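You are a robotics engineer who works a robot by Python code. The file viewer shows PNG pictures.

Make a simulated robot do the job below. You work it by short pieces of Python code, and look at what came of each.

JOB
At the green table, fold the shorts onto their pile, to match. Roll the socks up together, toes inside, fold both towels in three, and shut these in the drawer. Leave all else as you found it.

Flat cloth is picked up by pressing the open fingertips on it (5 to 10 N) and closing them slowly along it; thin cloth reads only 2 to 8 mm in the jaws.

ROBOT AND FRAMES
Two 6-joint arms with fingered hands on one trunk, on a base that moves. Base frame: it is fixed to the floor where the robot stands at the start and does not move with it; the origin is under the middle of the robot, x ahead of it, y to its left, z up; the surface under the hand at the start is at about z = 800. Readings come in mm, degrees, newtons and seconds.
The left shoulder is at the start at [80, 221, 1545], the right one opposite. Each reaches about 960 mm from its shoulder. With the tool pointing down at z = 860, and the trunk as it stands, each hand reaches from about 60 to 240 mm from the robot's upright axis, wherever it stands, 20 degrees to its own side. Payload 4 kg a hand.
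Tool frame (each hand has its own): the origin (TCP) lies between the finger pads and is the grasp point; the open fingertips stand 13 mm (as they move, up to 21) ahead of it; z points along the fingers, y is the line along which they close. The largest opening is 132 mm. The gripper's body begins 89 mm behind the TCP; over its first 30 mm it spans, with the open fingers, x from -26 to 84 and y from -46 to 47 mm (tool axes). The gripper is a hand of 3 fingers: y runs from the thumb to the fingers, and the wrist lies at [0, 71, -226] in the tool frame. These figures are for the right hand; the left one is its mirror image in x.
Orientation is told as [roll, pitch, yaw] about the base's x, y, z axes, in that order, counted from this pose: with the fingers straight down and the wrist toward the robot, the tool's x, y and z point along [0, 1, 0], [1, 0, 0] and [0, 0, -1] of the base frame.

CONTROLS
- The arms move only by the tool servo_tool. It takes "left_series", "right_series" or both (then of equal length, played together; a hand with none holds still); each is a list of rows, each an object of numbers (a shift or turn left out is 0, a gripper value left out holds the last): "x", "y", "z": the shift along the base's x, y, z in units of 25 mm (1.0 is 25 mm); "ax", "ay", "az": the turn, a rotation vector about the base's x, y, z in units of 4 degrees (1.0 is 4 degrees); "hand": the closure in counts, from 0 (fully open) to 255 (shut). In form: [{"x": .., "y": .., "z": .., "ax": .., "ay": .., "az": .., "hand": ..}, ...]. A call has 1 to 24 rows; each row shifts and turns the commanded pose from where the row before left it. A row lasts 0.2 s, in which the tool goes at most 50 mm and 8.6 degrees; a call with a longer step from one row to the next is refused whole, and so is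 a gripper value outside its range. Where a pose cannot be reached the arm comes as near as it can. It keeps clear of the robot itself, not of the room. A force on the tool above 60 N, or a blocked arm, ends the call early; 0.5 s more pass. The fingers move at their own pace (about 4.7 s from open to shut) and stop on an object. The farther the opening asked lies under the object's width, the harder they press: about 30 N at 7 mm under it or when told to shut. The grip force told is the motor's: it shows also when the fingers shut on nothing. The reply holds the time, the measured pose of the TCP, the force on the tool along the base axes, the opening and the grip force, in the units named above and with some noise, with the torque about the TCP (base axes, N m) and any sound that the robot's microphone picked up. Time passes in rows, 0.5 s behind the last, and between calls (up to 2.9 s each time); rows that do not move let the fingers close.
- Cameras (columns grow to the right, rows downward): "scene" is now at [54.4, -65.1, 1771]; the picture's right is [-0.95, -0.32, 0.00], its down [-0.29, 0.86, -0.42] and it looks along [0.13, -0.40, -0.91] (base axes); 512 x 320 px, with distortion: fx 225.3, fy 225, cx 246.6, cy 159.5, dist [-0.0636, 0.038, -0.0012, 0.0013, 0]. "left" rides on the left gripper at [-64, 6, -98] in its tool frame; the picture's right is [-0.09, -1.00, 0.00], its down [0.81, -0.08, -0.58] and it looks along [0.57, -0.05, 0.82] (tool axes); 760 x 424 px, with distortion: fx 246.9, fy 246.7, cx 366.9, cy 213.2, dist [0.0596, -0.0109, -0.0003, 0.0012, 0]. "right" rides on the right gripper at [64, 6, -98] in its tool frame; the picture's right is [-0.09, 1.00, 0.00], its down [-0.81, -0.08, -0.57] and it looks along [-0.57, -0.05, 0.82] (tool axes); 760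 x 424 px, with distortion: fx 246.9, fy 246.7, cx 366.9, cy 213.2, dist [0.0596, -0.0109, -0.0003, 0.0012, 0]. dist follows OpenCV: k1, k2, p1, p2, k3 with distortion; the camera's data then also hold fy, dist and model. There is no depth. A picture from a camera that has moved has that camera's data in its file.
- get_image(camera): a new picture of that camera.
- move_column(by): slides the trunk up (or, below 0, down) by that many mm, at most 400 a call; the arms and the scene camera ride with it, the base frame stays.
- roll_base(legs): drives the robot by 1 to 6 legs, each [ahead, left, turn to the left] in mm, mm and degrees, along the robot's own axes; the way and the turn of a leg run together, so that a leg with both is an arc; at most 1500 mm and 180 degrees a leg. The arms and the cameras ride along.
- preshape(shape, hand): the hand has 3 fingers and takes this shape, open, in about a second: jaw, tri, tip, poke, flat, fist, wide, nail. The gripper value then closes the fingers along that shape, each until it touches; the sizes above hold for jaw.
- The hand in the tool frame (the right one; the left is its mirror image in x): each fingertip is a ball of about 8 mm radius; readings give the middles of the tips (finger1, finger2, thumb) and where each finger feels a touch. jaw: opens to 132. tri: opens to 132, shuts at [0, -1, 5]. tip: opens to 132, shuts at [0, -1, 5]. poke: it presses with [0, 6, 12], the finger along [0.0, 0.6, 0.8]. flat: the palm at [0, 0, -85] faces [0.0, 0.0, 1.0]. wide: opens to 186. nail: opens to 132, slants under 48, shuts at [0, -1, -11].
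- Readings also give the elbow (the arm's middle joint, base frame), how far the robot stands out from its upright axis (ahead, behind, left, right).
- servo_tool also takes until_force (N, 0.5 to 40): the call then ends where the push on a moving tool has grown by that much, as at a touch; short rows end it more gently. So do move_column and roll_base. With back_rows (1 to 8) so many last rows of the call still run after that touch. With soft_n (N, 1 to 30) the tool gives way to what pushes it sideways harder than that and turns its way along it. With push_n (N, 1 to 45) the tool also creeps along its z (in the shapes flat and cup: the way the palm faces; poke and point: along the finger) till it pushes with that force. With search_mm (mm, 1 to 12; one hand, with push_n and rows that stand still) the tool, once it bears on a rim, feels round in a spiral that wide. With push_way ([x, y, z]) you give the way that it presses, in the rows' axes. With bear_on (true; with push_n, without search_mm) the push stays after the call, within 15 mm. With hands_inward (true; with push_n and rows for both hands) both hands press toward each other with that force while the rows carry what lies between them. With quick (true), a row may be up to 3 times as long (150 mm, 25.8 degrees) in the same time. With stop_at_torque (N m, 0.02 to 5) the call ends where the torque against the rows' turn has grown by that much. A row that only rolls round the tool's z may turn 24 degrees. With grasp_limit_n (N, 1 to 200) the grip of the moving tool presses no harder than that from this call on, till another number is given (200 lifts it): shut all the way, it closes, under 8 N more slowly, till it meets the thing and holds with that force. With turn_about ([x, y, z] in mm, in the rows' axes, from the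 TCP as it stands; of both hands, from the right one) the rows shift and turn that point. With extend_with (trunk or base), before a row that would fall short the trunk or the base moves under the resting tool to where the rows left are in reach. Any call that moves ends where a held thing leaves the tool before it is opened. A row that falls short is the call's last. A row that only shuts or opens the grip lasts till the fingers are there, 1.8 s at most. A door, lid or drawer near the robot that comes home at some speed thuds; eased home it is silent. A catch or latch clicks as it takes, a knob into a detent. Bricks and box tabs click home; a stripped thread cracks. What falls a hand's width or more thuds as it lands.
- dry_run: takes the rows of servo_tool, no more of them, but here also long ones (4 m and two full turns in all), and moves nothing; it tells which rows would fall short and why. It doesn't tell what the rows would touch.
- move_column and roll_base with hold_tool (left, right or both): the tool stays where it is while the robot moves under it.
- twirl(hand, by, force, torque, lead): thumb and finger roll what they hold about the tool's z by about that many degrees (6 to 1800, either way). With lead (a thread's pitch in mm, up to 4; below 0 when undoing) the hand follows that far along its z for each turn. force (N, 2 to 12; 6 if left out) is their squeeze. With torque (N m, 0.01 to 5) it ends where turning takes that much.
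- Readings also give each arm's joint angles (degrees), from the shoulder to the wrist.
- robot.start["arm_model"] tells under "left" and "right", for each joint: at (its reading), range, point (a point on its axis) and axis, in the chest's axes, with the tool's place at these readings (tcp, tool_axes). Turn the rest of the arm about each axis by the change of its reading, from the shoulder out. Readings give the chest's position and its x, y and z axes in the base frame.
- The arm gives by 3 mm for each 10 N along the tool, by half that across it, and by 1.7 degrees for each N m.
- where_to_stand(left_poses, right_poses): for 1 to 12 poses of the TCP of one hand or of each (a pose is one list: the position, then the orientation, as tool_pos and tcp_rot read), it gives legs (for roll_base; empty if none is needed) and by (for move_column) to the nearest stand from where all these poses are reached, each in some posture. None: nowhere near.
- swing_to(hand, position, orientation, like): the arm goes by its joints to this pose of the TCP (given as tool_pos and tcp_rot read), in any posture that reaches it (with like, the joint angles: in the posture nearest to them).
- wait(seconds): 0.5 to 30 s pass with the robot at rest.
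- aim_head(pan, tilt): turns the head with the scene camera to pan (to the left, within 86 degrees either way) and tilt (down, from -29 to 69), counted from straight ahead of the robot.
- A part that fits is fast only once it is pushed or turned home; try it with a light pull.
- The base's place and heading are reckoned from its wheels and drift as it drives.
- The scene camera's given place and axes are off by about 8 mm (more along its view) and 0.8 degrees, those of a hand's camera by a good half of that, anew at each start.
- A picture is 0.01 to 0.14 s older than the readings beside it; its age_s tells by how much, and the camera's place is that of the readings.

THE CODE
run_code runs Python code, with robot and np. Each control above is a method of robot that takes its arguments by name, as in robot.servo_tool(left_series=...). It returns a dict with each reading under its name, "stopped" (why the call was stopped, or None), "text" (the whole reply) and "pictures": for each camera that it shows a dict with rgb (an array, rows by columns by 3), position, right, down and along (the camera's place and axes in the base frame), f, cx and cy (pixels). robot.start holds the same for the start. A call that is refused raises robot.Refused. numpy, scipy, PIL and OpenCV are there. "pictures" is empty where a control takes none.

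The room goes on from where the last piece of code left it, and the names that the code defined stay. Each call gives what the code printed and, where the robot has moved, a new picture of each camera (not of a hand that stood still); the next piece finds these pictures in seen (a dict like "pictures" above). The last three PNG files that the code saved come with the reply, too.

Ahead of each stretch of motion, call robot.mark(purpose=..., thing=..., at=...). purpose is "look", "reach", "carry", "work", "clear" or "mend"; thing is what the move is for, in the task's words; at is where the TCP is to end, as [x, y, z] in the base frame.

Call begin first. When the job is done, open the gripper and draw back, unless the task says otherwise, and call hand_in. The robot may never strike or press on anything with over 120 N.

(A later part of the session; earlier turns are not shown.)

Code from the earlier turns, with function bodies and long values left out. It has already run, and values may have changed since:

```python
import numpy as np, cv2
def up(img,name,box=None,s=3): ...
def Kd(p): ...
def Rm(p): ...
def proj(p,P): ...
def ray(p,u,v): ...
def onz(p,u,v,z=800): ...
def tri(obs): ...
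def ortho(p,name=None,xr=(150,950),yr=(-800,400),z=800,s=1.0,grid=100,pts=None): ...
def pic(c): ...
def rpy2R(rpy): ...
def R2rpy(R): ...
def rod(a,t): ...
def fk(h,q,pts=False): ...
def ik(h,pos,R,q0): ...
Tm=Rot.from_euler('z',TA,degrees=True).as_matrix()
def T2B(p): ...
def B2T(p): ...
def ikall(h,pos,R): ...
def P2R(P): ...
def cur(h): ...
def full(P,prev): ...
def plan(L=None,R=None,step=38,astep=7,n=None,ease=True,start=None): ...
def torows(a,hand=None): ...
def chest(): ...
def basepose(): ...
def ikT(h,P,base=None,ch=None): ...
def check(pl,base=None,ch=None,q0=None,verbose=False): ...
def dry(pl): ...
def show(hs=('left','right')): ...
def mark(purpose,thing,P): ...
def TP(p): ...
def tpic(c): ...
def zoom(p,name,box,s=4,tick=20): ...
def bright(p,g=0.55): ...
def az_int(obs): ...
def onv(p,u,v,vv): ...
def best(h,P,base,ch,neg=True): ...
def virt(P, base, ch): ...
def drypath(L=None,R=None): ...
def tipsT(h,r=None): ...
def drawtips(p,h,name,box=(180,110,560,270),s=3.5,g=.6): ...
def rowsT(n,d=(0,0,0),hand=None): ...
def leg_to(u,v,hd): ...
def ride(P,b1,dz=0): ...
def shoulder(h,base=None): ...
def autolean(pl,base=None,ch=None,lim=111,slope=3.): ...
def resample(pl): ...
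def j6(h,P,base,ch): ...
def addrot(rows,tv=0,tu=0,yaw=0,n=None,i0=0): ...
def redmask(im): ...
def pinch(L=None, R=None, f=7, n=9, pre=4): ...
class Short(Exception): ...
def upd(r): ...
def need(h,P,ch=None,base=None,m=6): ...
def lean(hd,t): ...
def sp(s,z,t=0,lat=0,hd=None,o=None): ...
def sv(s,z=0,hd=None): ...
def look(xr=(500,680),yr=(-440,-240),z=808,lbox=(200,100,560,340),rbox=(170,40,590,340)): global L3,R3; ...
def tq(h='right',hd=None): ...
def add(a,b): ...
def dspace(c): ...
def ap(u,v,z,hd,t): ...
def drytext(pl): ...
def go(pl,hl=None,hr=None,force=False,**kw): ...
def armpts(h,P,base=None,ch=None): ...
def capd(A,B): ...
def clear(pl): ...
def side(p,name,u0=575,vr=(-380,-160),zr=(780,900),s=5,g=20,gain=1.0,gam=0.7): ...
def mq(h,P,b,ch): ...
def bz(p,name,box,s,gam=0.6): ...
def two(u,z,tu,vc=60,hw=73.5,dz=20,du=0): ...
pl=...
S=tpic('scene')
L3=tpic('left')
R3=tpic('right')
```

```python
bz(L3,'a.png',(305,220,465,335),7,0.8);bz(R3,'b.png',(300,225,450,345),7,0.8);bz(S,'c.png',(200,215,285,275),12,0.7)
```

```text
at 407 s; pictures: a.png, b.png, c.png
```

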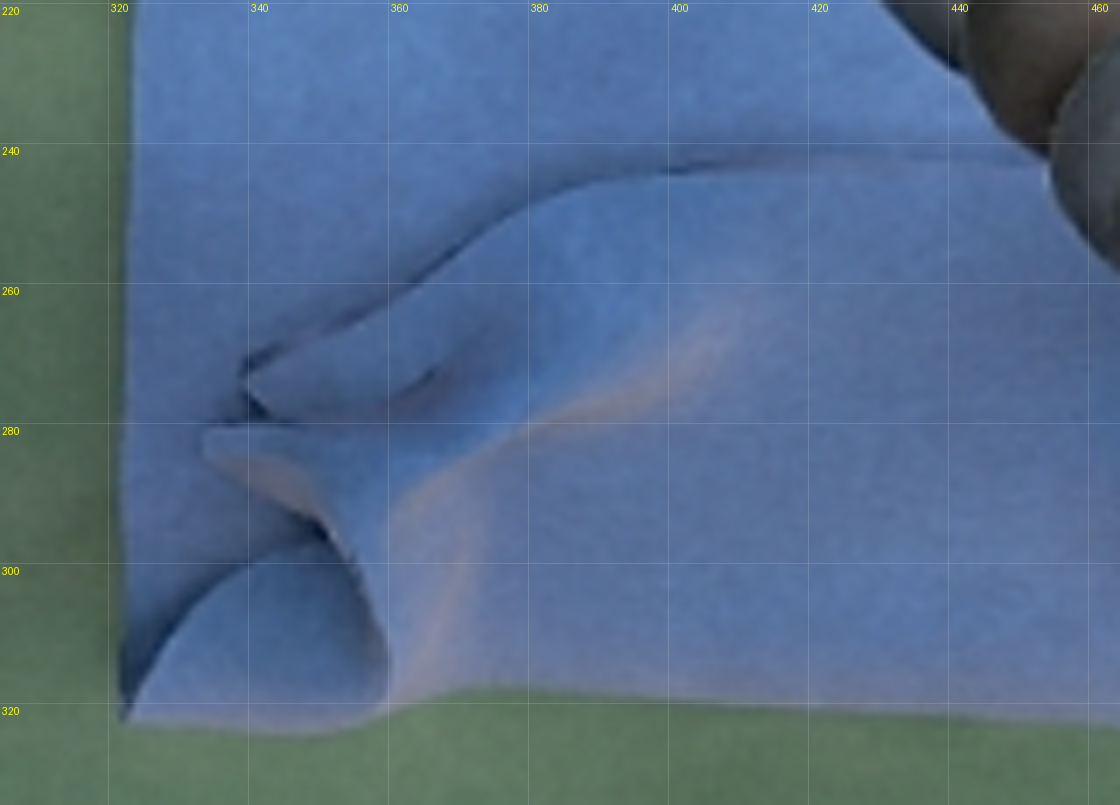

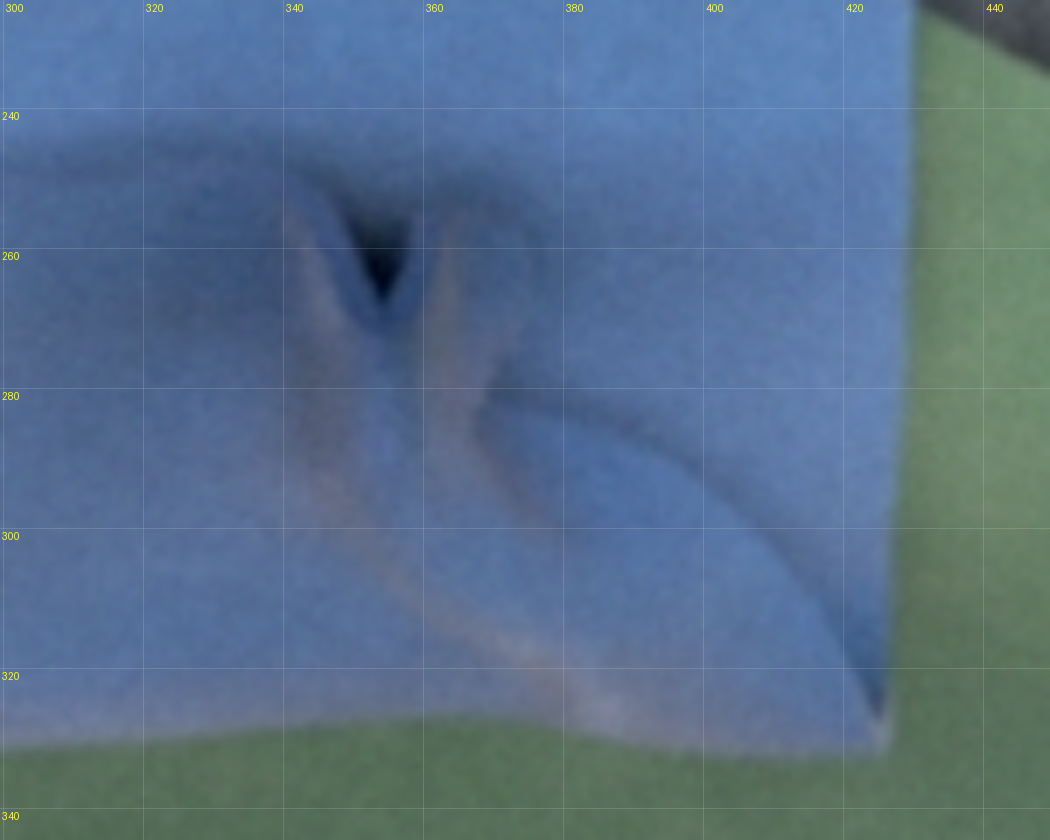

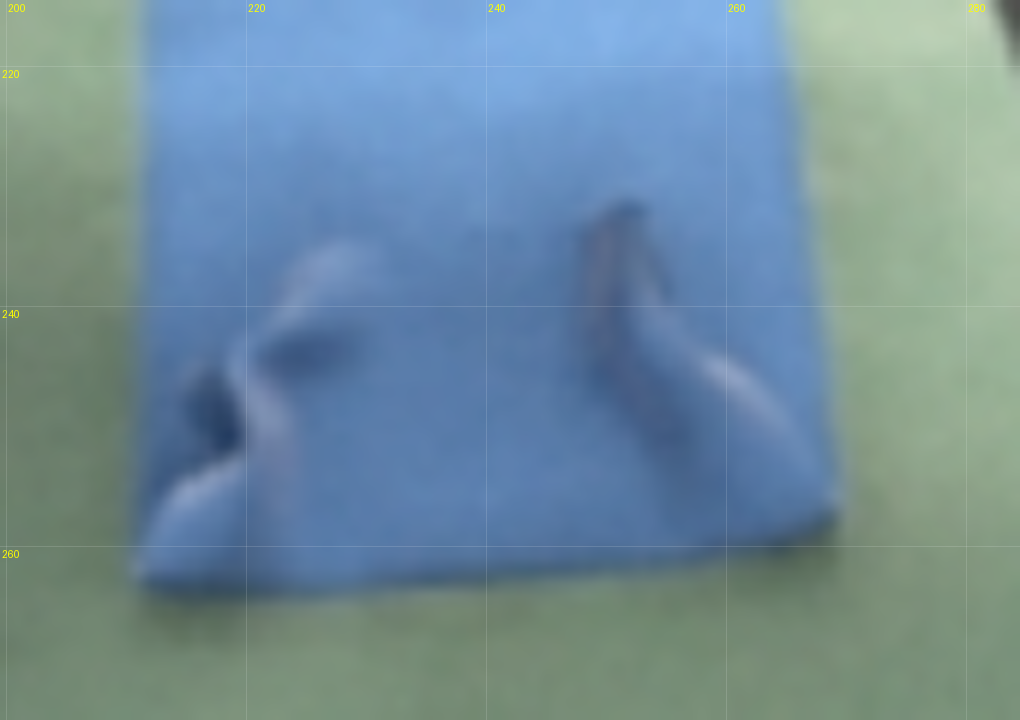

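```python
def tippose(h,tip,yaw,tu,tv,w,which='near'):
    # TCP pose that puts the named fingertip's centre at tip
    R=Tm.T@P2R(np.array([0,0,0,yaw,tu,tv],float));y=w/2+8.5
    if which=='thumb': t=np.array([0,-y,4.2])
    elif which=='mid': t=np.array([0,y,5])
    else:
        c=[np.array([s,y,5]) for s in (12,-12)];c.sort(key=lambda a:(R@a)[0]);t=c[0] if which=='near' else c[1]
    return np.r_[np.array(tip,float)-R@t,yaw,tu,tv]
cnt=lambda w:round(255*(1-w/132))
P1=tippose('right',(344,-16,850),-85,14,14,45);P2=tippose('right',(344,-16,823),-85,14,14,45)
PL=tippose('left',(330,185,885),96,14,-14,20)
print(P1.round(),PL.round())
mark('mend','blue towel: pull the flap corners flat',tippose('right',(361,-71,817),-85,14,14,45))
pl=plan(L=[(400,165,900,96,10,-6),PL,PL],R=[(400,-5,890,-85,10,8),P1,P2],step=20);check(pl);clear(pl)
r=go(pl,hl=cnt(20),hr=cnt(45));show();print(np.round(tipsT('right'),1))
R3=tpic('right');bz(R3,'a.png',(240,90,540,290),3.5,0.8)
```

```text
[351.  14. 865. -85.  14.  14.] [342. 170. 897.  96.  14. -14.]
left margins [39, 40, 40, 40, 41, 40, 39, 38, 37, 37, 37] end q [ 10. -14.   0.  90.  58. -77.  66.]
right margins [42, 42, 43, 45, 46, 48, 51, 54, 55, 57, 58] end q [-17.  -6.   0.  72.  62. -57.  64.]
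clearance [75, 76, 80, 85, 83, 91]
left [342.1 169.6 897.4  95.9  14.  -14.1] F [-0.4 -0.5 -0.2] w 19.5 g 0.1 q [ 10 -14   0  90  58 -78  66]
right [350.3  13.5 837.5 -85.2  14.2  14. ] F [-0.6 -0.1 -0.2] w 45.4 g 0.1 q [-17  -6   0  73  62 -56  64]
t 410.1 base [-64.1  22.2   0.1] ch 1583.6 stopped None []
[[366.4 -13.8 830.1]
 [343.1 -14.6 823.4]
 [348.1  45.7 840.6]]
at 410 s; pictures: scene, right, left, a.png
```

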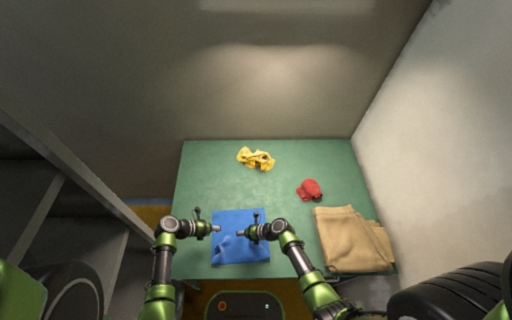

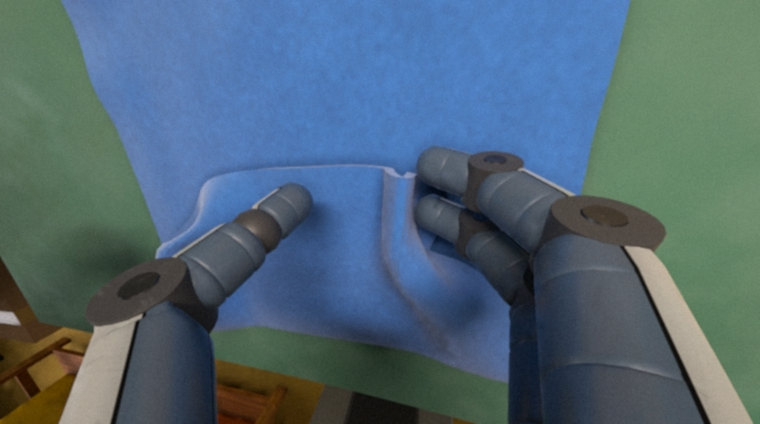

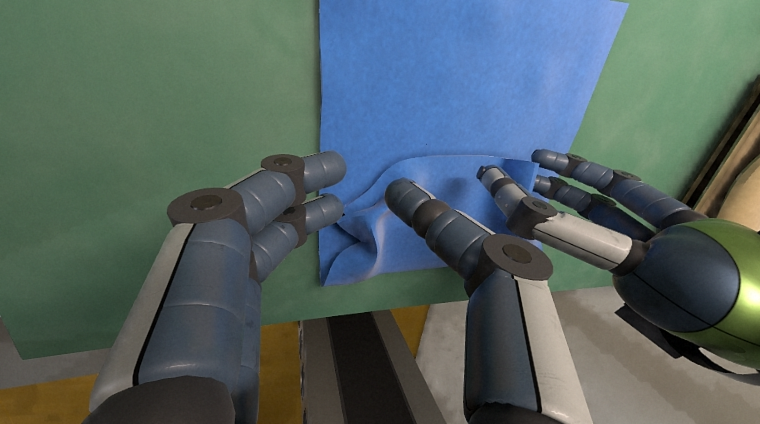

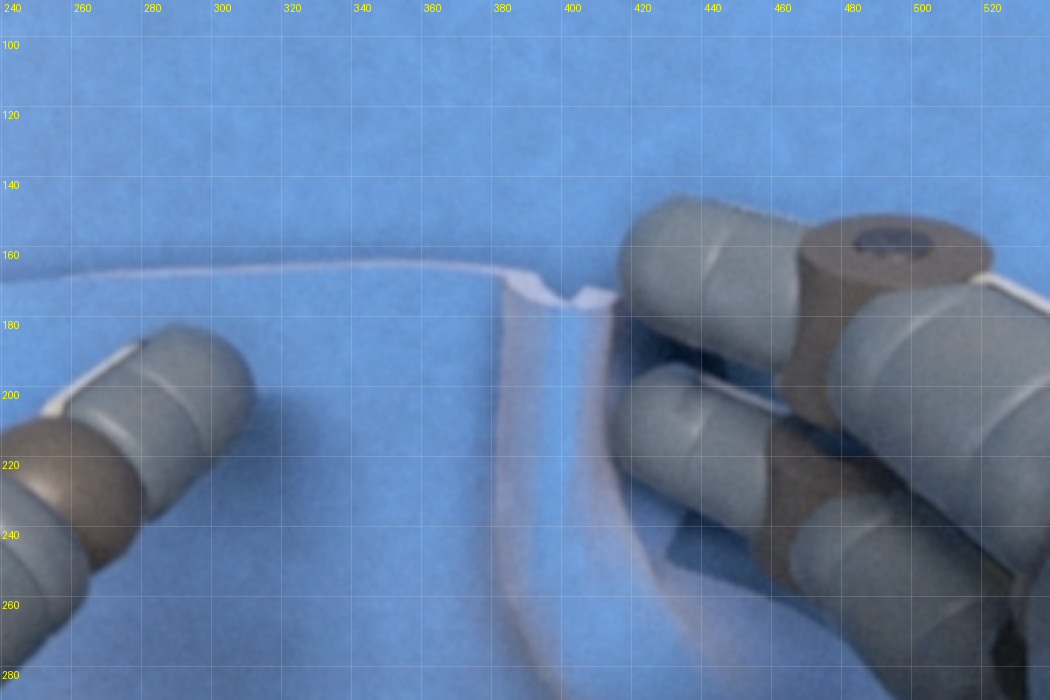

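```python
rows=rowsT(2,(0,0,-4))+rowsT(3)+rowsT(9,(16,-55,0))+rowsT(1)
r=upd(robot.servo_tool(right_series=rows,push_n=4));show(('right',));print(np.round(tipsT('right'),1))
R3=tpic('right');L3=tpic('left')
ortho(R3,'o2.png',xr=(200,440),yr=(-130,200),s=3,z=812,grid=50,pts=tipsT('right'))
ortho(L3,'o1.png',xr=(200,440),yr=(-90,240),s=3,z=812,grid=50,pts=tipsT('left'))
```

```text
right [370.2 -38.6 827.1 -85.2  14.4  13.7] F [-1.3  2.8  9.5] w 45.8 g 0.0 q [ -7  -4   0  68  61 -64  57]
t 413.8 base [-64.1  22.3   0.1] ch 1583.7 stopped None []
[[386.3 -66.  819.9]
 [363.  -66.8 813.1]
 [368.   -6.4 830.1]]
at 414 s; pictures: scene, right, o2.png, o1.png
```

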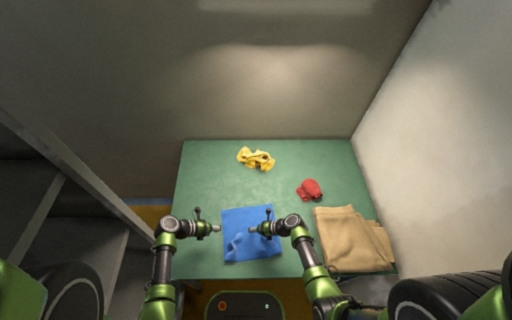

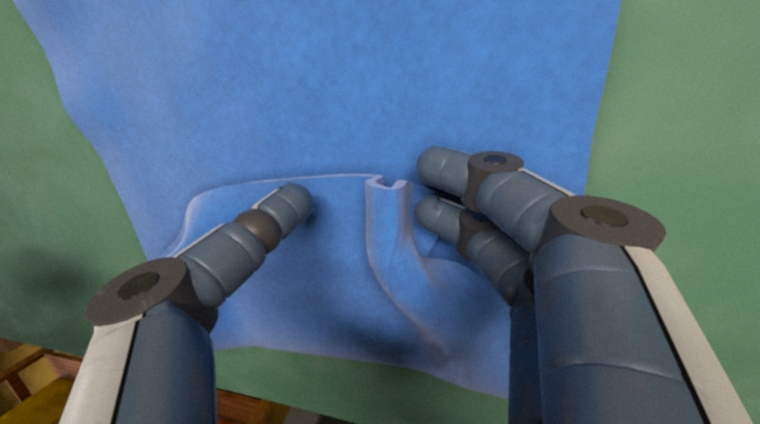

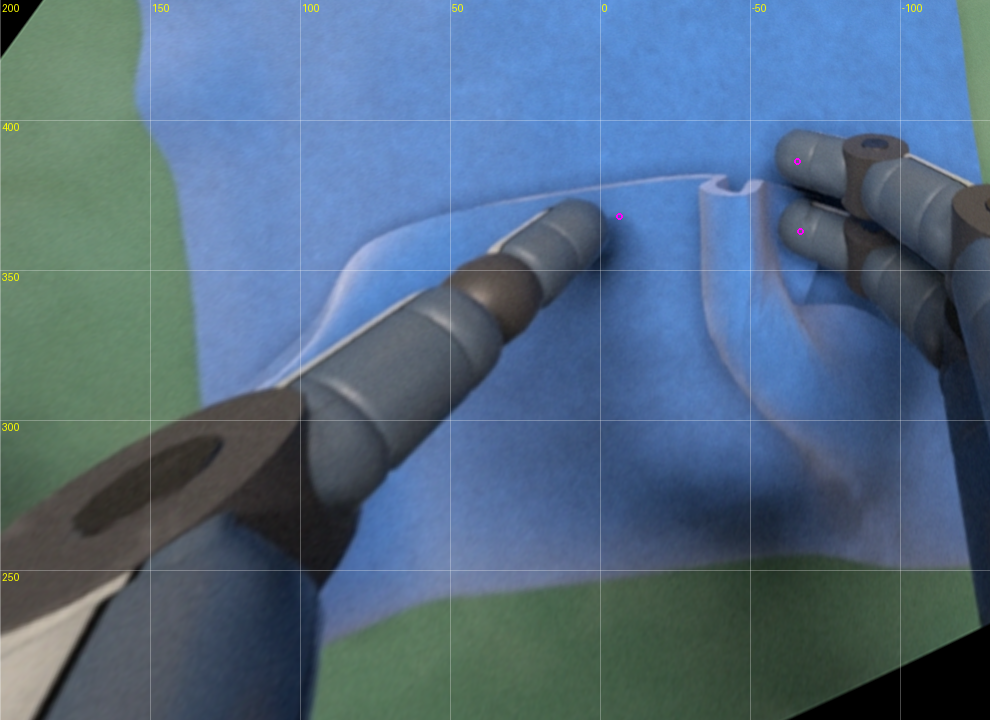

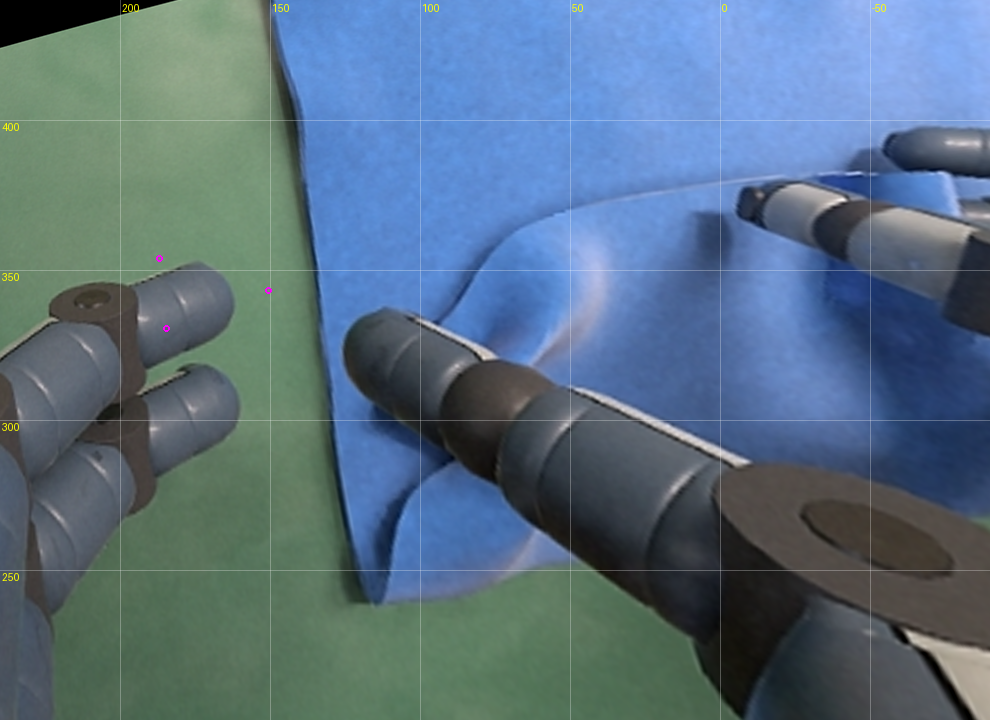

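```python
tp=tipsT('right')[1]
W=[tippose('right',(tp[0],tp[1],817),y,tu,tv,45) for y,tu,tv in ((-82,12,6),(-78,10,-2.5))]
r=go(plan(R=W,step=8,astep=4))
r=upd(robot.servo_tool(right_series=rowsT(4),push_n=6));show(('right',));print(np.round(tipsT('right'),1),B2T(r['right_ft_torque']),tq('right',102))
R3=tpic('right');bz(R3,'a.png',(240,90,540,290),3.5,0.8)
```

```text
>> left_mean force: [-0.16, -0.21, -0.24]
  >> right_mean force: [-1.37, -1.33, 6.52]
right [367.1 -35.1 819.6 -77.9   9.8  -2.3] F [-0.5 -1.8  5. ] w 26.6 g 0.4 q [-18  -1   0  69  40 -62  75]
t 417.0 base [-64.1  22.3   0.1] ch 1583.6 stopped None []
[[383.1 -51.1 818.2]
 [362.  -60.9 814.7]
 [363.5 -17.8 815.1]] [0.10774895 0.02429328 0.02      ] 0.11
at 417 s; pictures: scene, right, a.png
```

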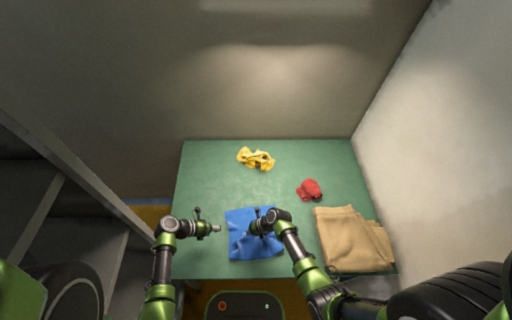

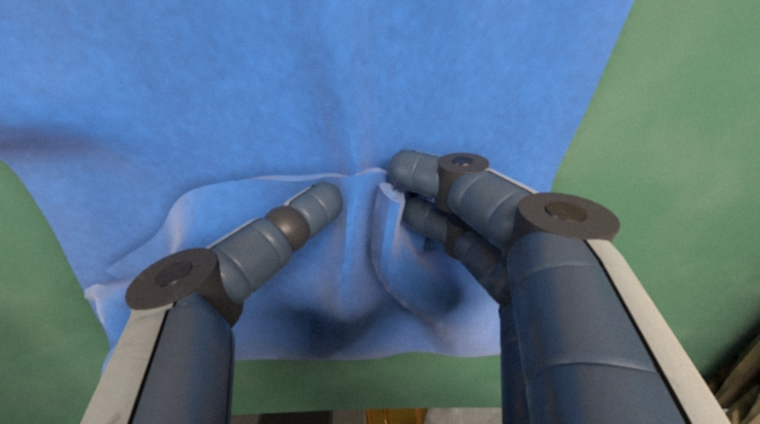

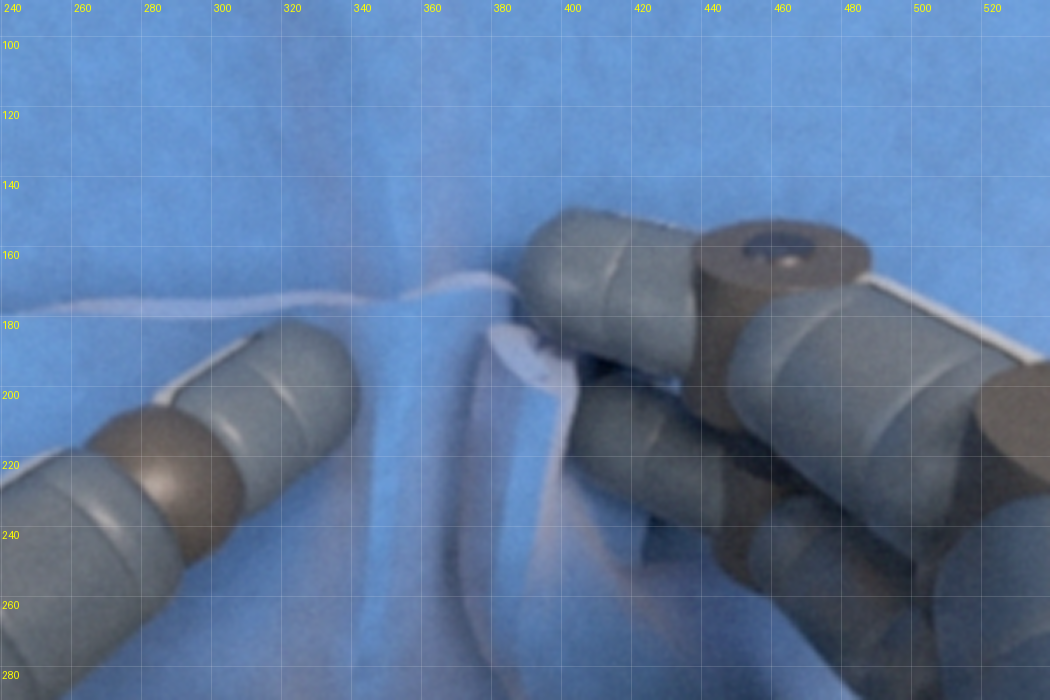

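```python
rows=rowsT(16,(8,-34,0),(190,70))+rowsT(2,hand=70)
r=upd(robot.servo_tool(right_series=rows,push_n=4));show(('right',));print(np.round(tipsT('right'),1),B2T(r['right_ft_torque']))
R3=tpic('right');L3=tpic('left');S=tpic('scene')
ortho(R3,'o2.png',xr=(200,440),yr=(-170,160),s=3,z=812,grid=50,pts=tipsT('right'))
ortho(S,'o3.png',xr=(170,540),yr=(-200,240),s=2.2,z=810,grid=50)
```

```text
>> left_mean force: [-0.15, -0.18, -0.22]
  >> right_mean force: [0.04, 0.98, 4.05]
right [373.9 -68.2 821.9 -77.9   9.6  -1.8] F [-0.7  1.1  4.2] w 95.4 g 0.0 q [-11  -1   0  70  40 -66  70]
t 421.3 base [-64.1  22.3   0.1] ch 1583.6 stopped None []
[[ 397.7 -119.1  822.4]
 [ 374.5 -126.1  818.5]
 [ 362.6  -11.2  813.7]] [ 0.26863426 -0.01832029  0.01      ]
at 421 s; pictures: scene, right, o2.png, o3.png
```

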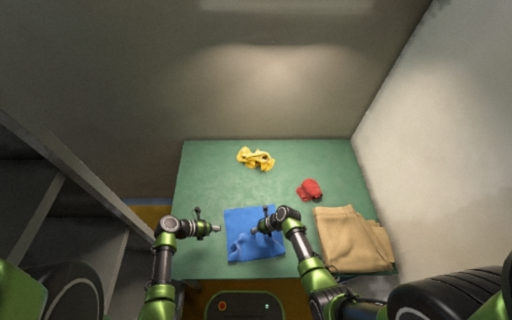

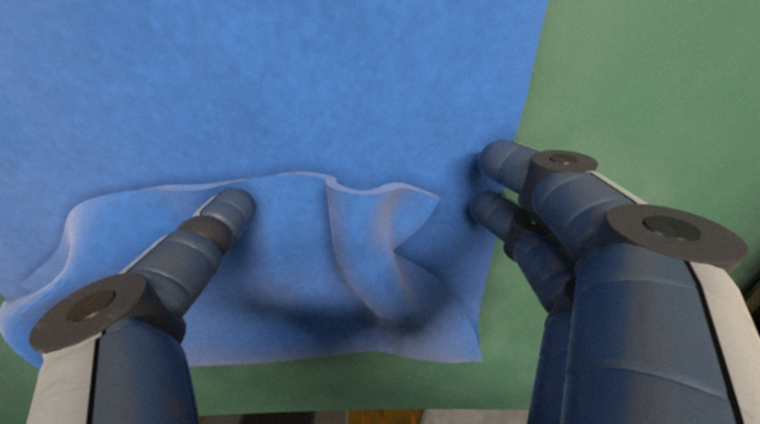

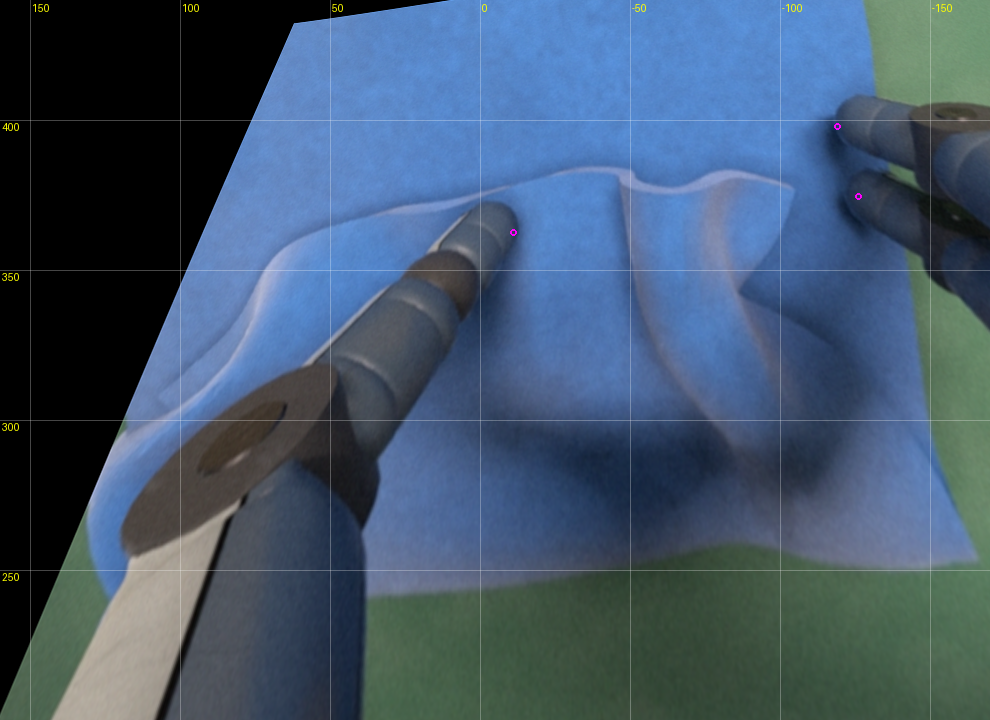

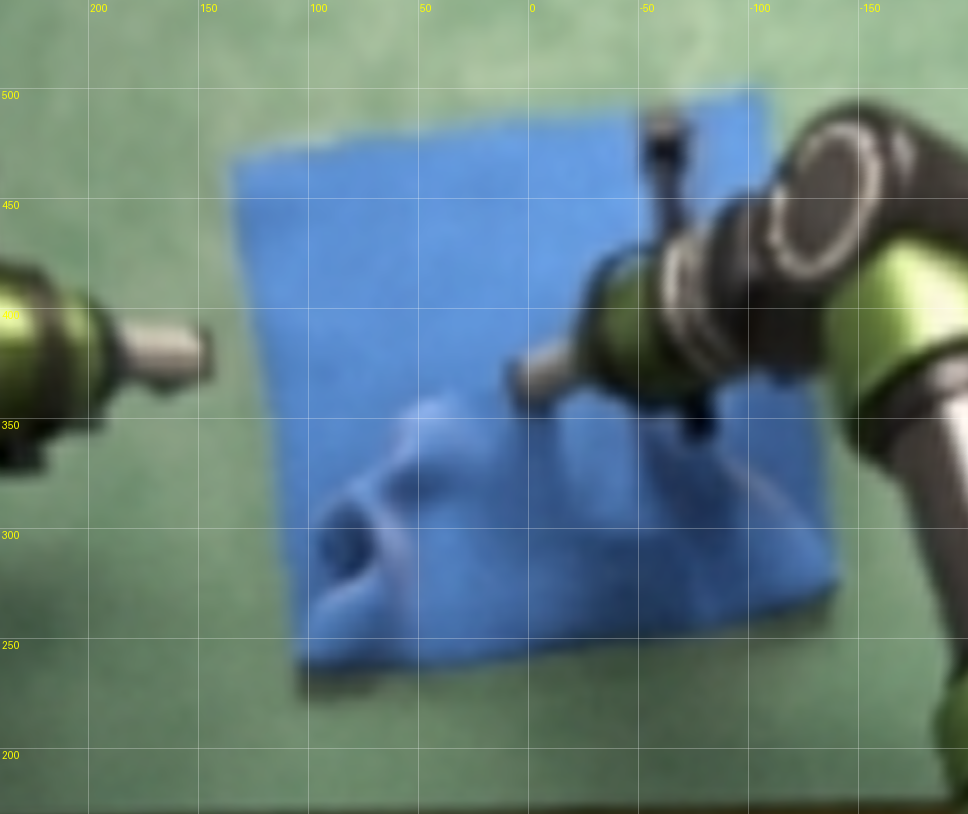

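```python
th=tipsT('right')[2]
def jl(yaw,tx,ty):
    # lean: tx across the jaw (forward), ty along the jaw toward the thumb
    e=np.array([np.cos(np.radians(yaw+180)),np.sin(np.radians(yaw+180))]);n=np.array([e[1],-e[0]]);n=n if n[0]>0 else -n
    return tuple(tx*n+ty*e)
W=[tippose('right',(th[0],th[1]-1,z),-80,*jl(-80,9,ty),w,'thumb') for z,ty,w in ((822,-6,85),(824,-5,66),(817.5,-1.4,64))]
pl=plan(R=W,n=9);r=go(pl,hr=cnt(64))
r=upd(robot.servo_tool(right_series=rowsT(3,hand=cnt(64)),push_n=4));show(('right',));print(np.round(tipsT('right'),1),tq('right',100))
R3=tpic('right');ortho(R3,'o2.png',xr=(280,440),yr=(-170,60),s=4.5,z=814,grid=25,pts=tipsT('right'))
```

```text
>> left_mean force: [-0.16, -0.16, -0.15]
  >> right_mean force: [-0.28, 0.36, 2.24]
right [ 3.690e+02 -5.280e+01  8.214e+02 -8.010e+01  9.300e+00 -2.000e-01] F [-1.7 -0.3  2.7] w 64.0 g 0.0 q [-13  -2   0  70  43 -64  72]
t 424.8 base [-64.1  22.3   0.1] ch 1583.7 stopped None []
[[388.7 -89.4 819.6]
 [364.6 -95.  815.4]
 [362.6 -12.4 816.1]] 0.05
at 425 s; pictures: scene, right, o2.png
```

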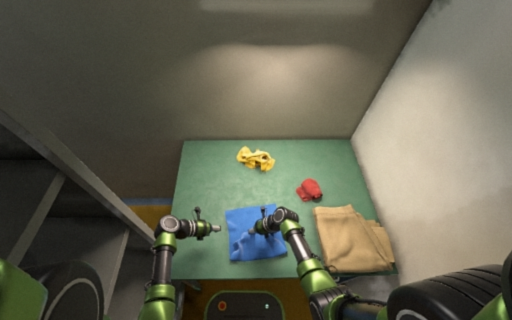

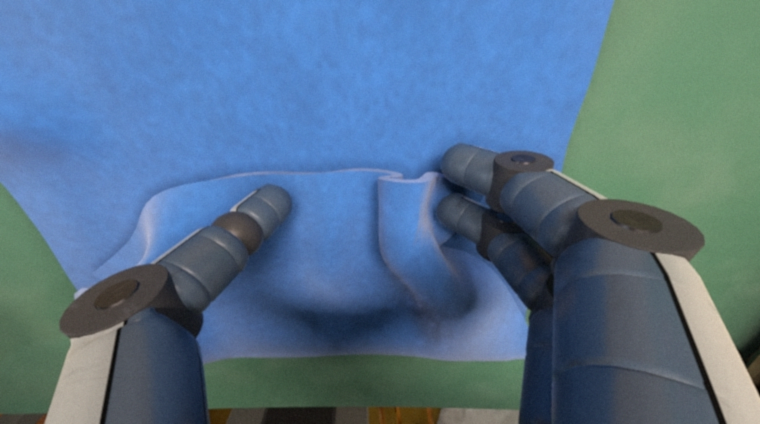

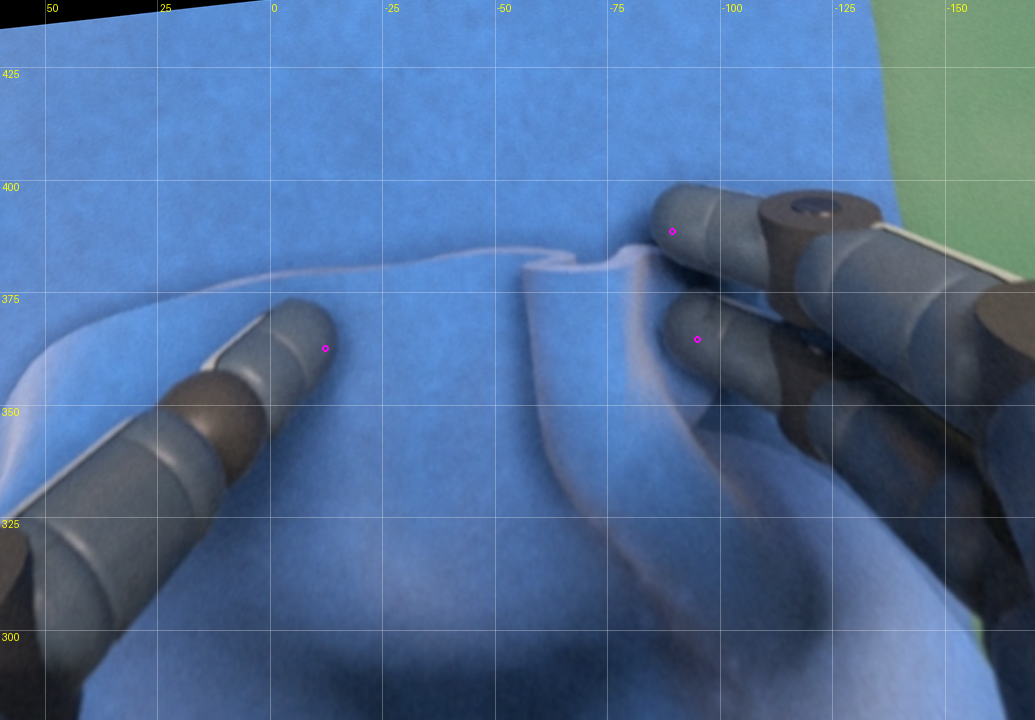

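```python
rows=addrot(rowsT(3,hand=cnt(64)),tv=0.7)+addrot(rowsT(12,(5,-19,0),(cnt(64),cnt(102))),tv=0.6)+rowsT(1,hand=cnt(102))
r=upd(robot.servo_tool(right_series=rows,push_n=5));show(('right',));print(np.round(tipsT('right'),1),tq('right',100))
R3=tpic('right');L3=tpic('left');S=tpic('scene')
ortho(R3,'o2.png',xr=(200,440),yr=(-170,160),s=3,z=812,grid=50,pts=tipsT('right'))
ortho(L3,'o1.png',xr=(200,440),yr=(-90,240),s=3,z=812,grid=50,pts=tipsT('left'))
```

```text
right [374.5 -70.8 819.6 -80.1   9.1   1. ] F [-0.5  1.   5.1] w 72.3 g 4.5 q [ -9  -1   0  69  44 -67  68]
t 428.9 base [-64.1  22.3   0.1] ch 1583.7 stopped None []
[[ 393.8 -108.9  816.7]
 [ 371.6 -118.3  812.6]
 [ 367.5  -29.2  814. ]] 0.1
at 429 s; pictures: scene, right, o2.png, o1.png
```

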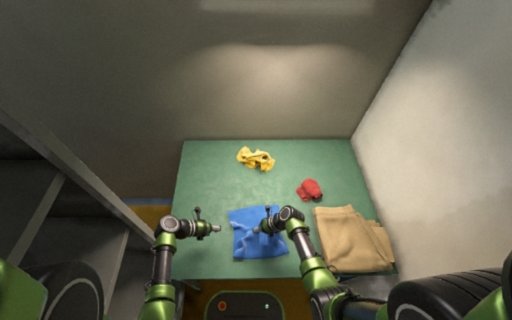

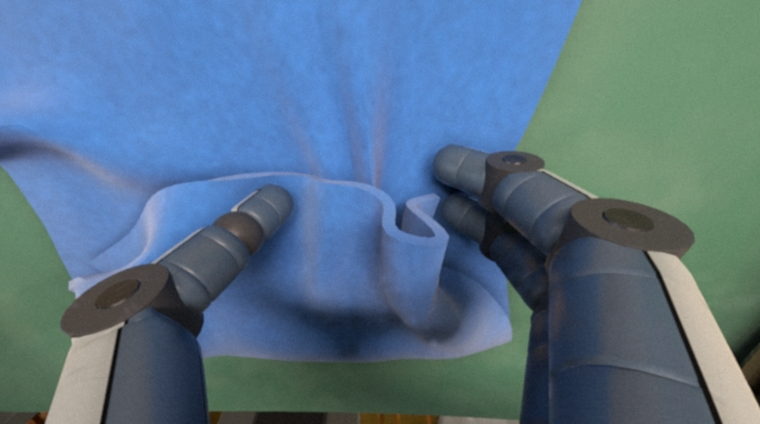

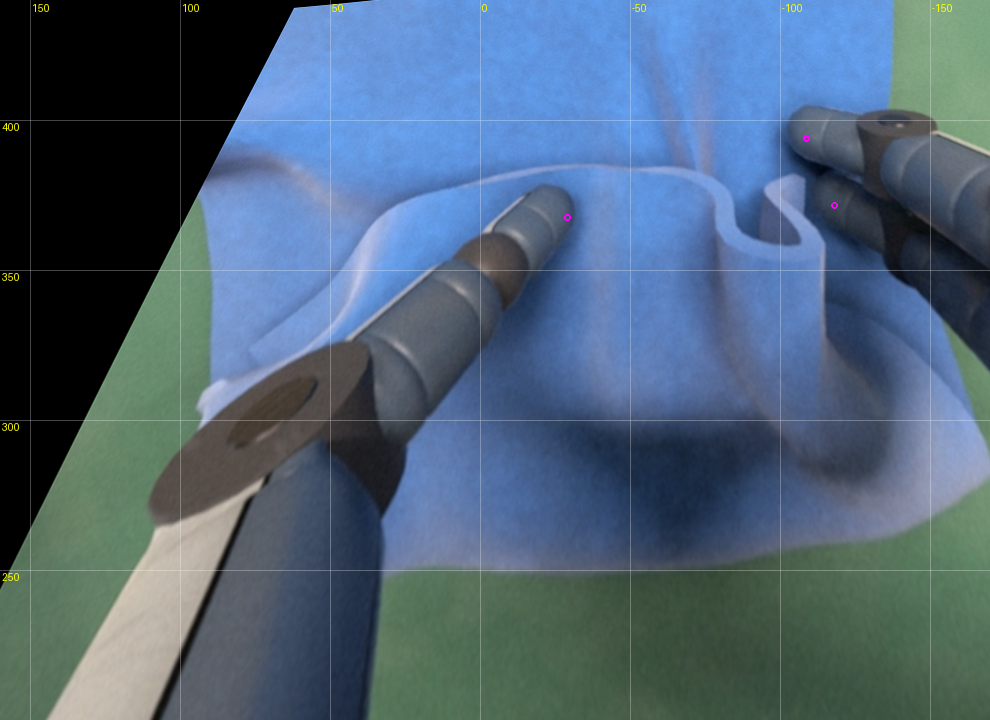

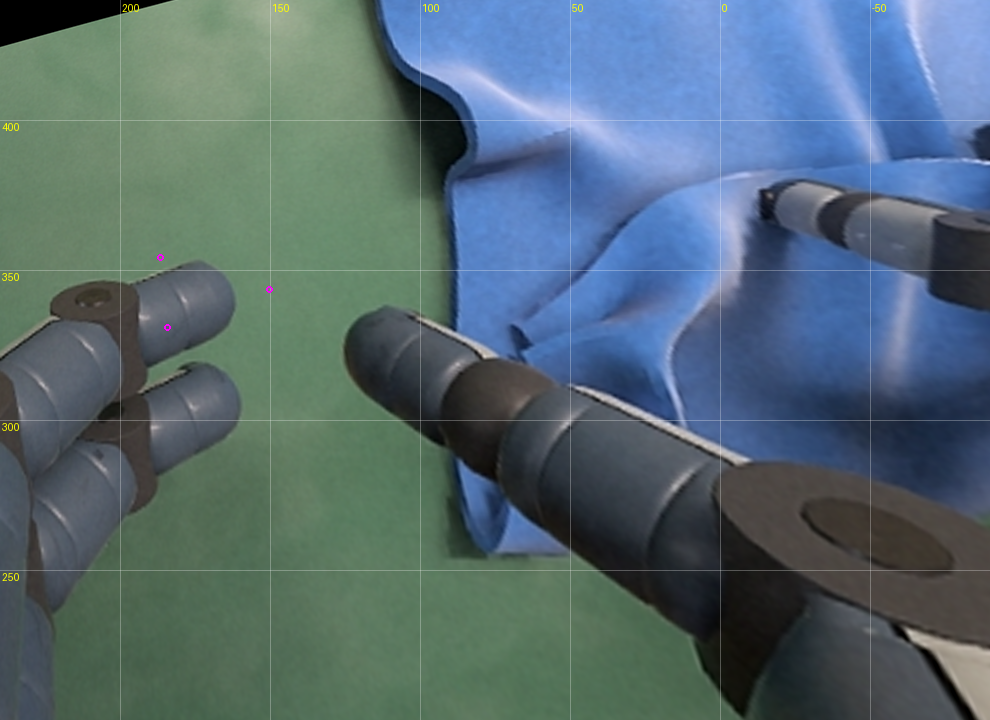

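```python
c=cur('right')
pl=plan(L=[(345,150,900,96,12,-10),(355,100,905,97,10,-2)],R=[(c[0],c[1],850,-80,9,1),(375,-88,900,-82,10,0)],step=18);check(pl);clear(pl)
r=go(pl,hl=cnt(50),hr=cnt(55));show()
R3=tpic('right');L3=tpic('left');S=tpic('scene')
ortho(R3,'o2.png',xr=(200,470),yr=(-190,140),s=3,z=815,grid=50,pts=tipsT('right'))
ortho(L3,'o1.png',xr=(200,470),yr=(-150,180),s=3,z=815,grid=50,pts=tipsT('left'))
ortho(S,'o3.png',xr=(170,540),yr=(-220,220),s=2.2,z=810,grid=50)
```

```text
left margins [37, 38, 40, 43, 45, 48, 50, 51] end q [-13. -11.   0.  93.  42. -63.  93.]
right margins [48, 47, 45, 43, 41, 39, 38, 37] end q [ -6.  -7.   0.  89.  40. -77.  78.]
clearance [156, 136, 116, 98]
  >> stopped in row 6 (right hand): the held thing left the tool; the commanded pose is now the measured one
STOPPED stopped in row 6 (right hand): the held thing left the tool; the commanded pose is now the measured one
left [350.9 116.6 903.8  96.7  10.6  -4.6] F [ 0.   0.2 -0.3] w 49.6 g 0.0 q [ -8 -13   0  94  46 -66  87]
right [ 3.742e+02 -8.110e+01  8.833e+02 -8.110e+01  9.800e+00  6.000e-01] F [-0.1 -0.8 -0.9] w 54.4 g 0.1 q [ -8  -6   0  86  41 -75  76]
t 431.3 base [-64.1  22.2   0.1] ch 1583.6 stopped stopped in row 6 (right hand): the held thing left the tool; the commanded pose is now the measured one []
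at 431 s; pictures: scene, right, left, o2.png, o1.png, o3.png
```

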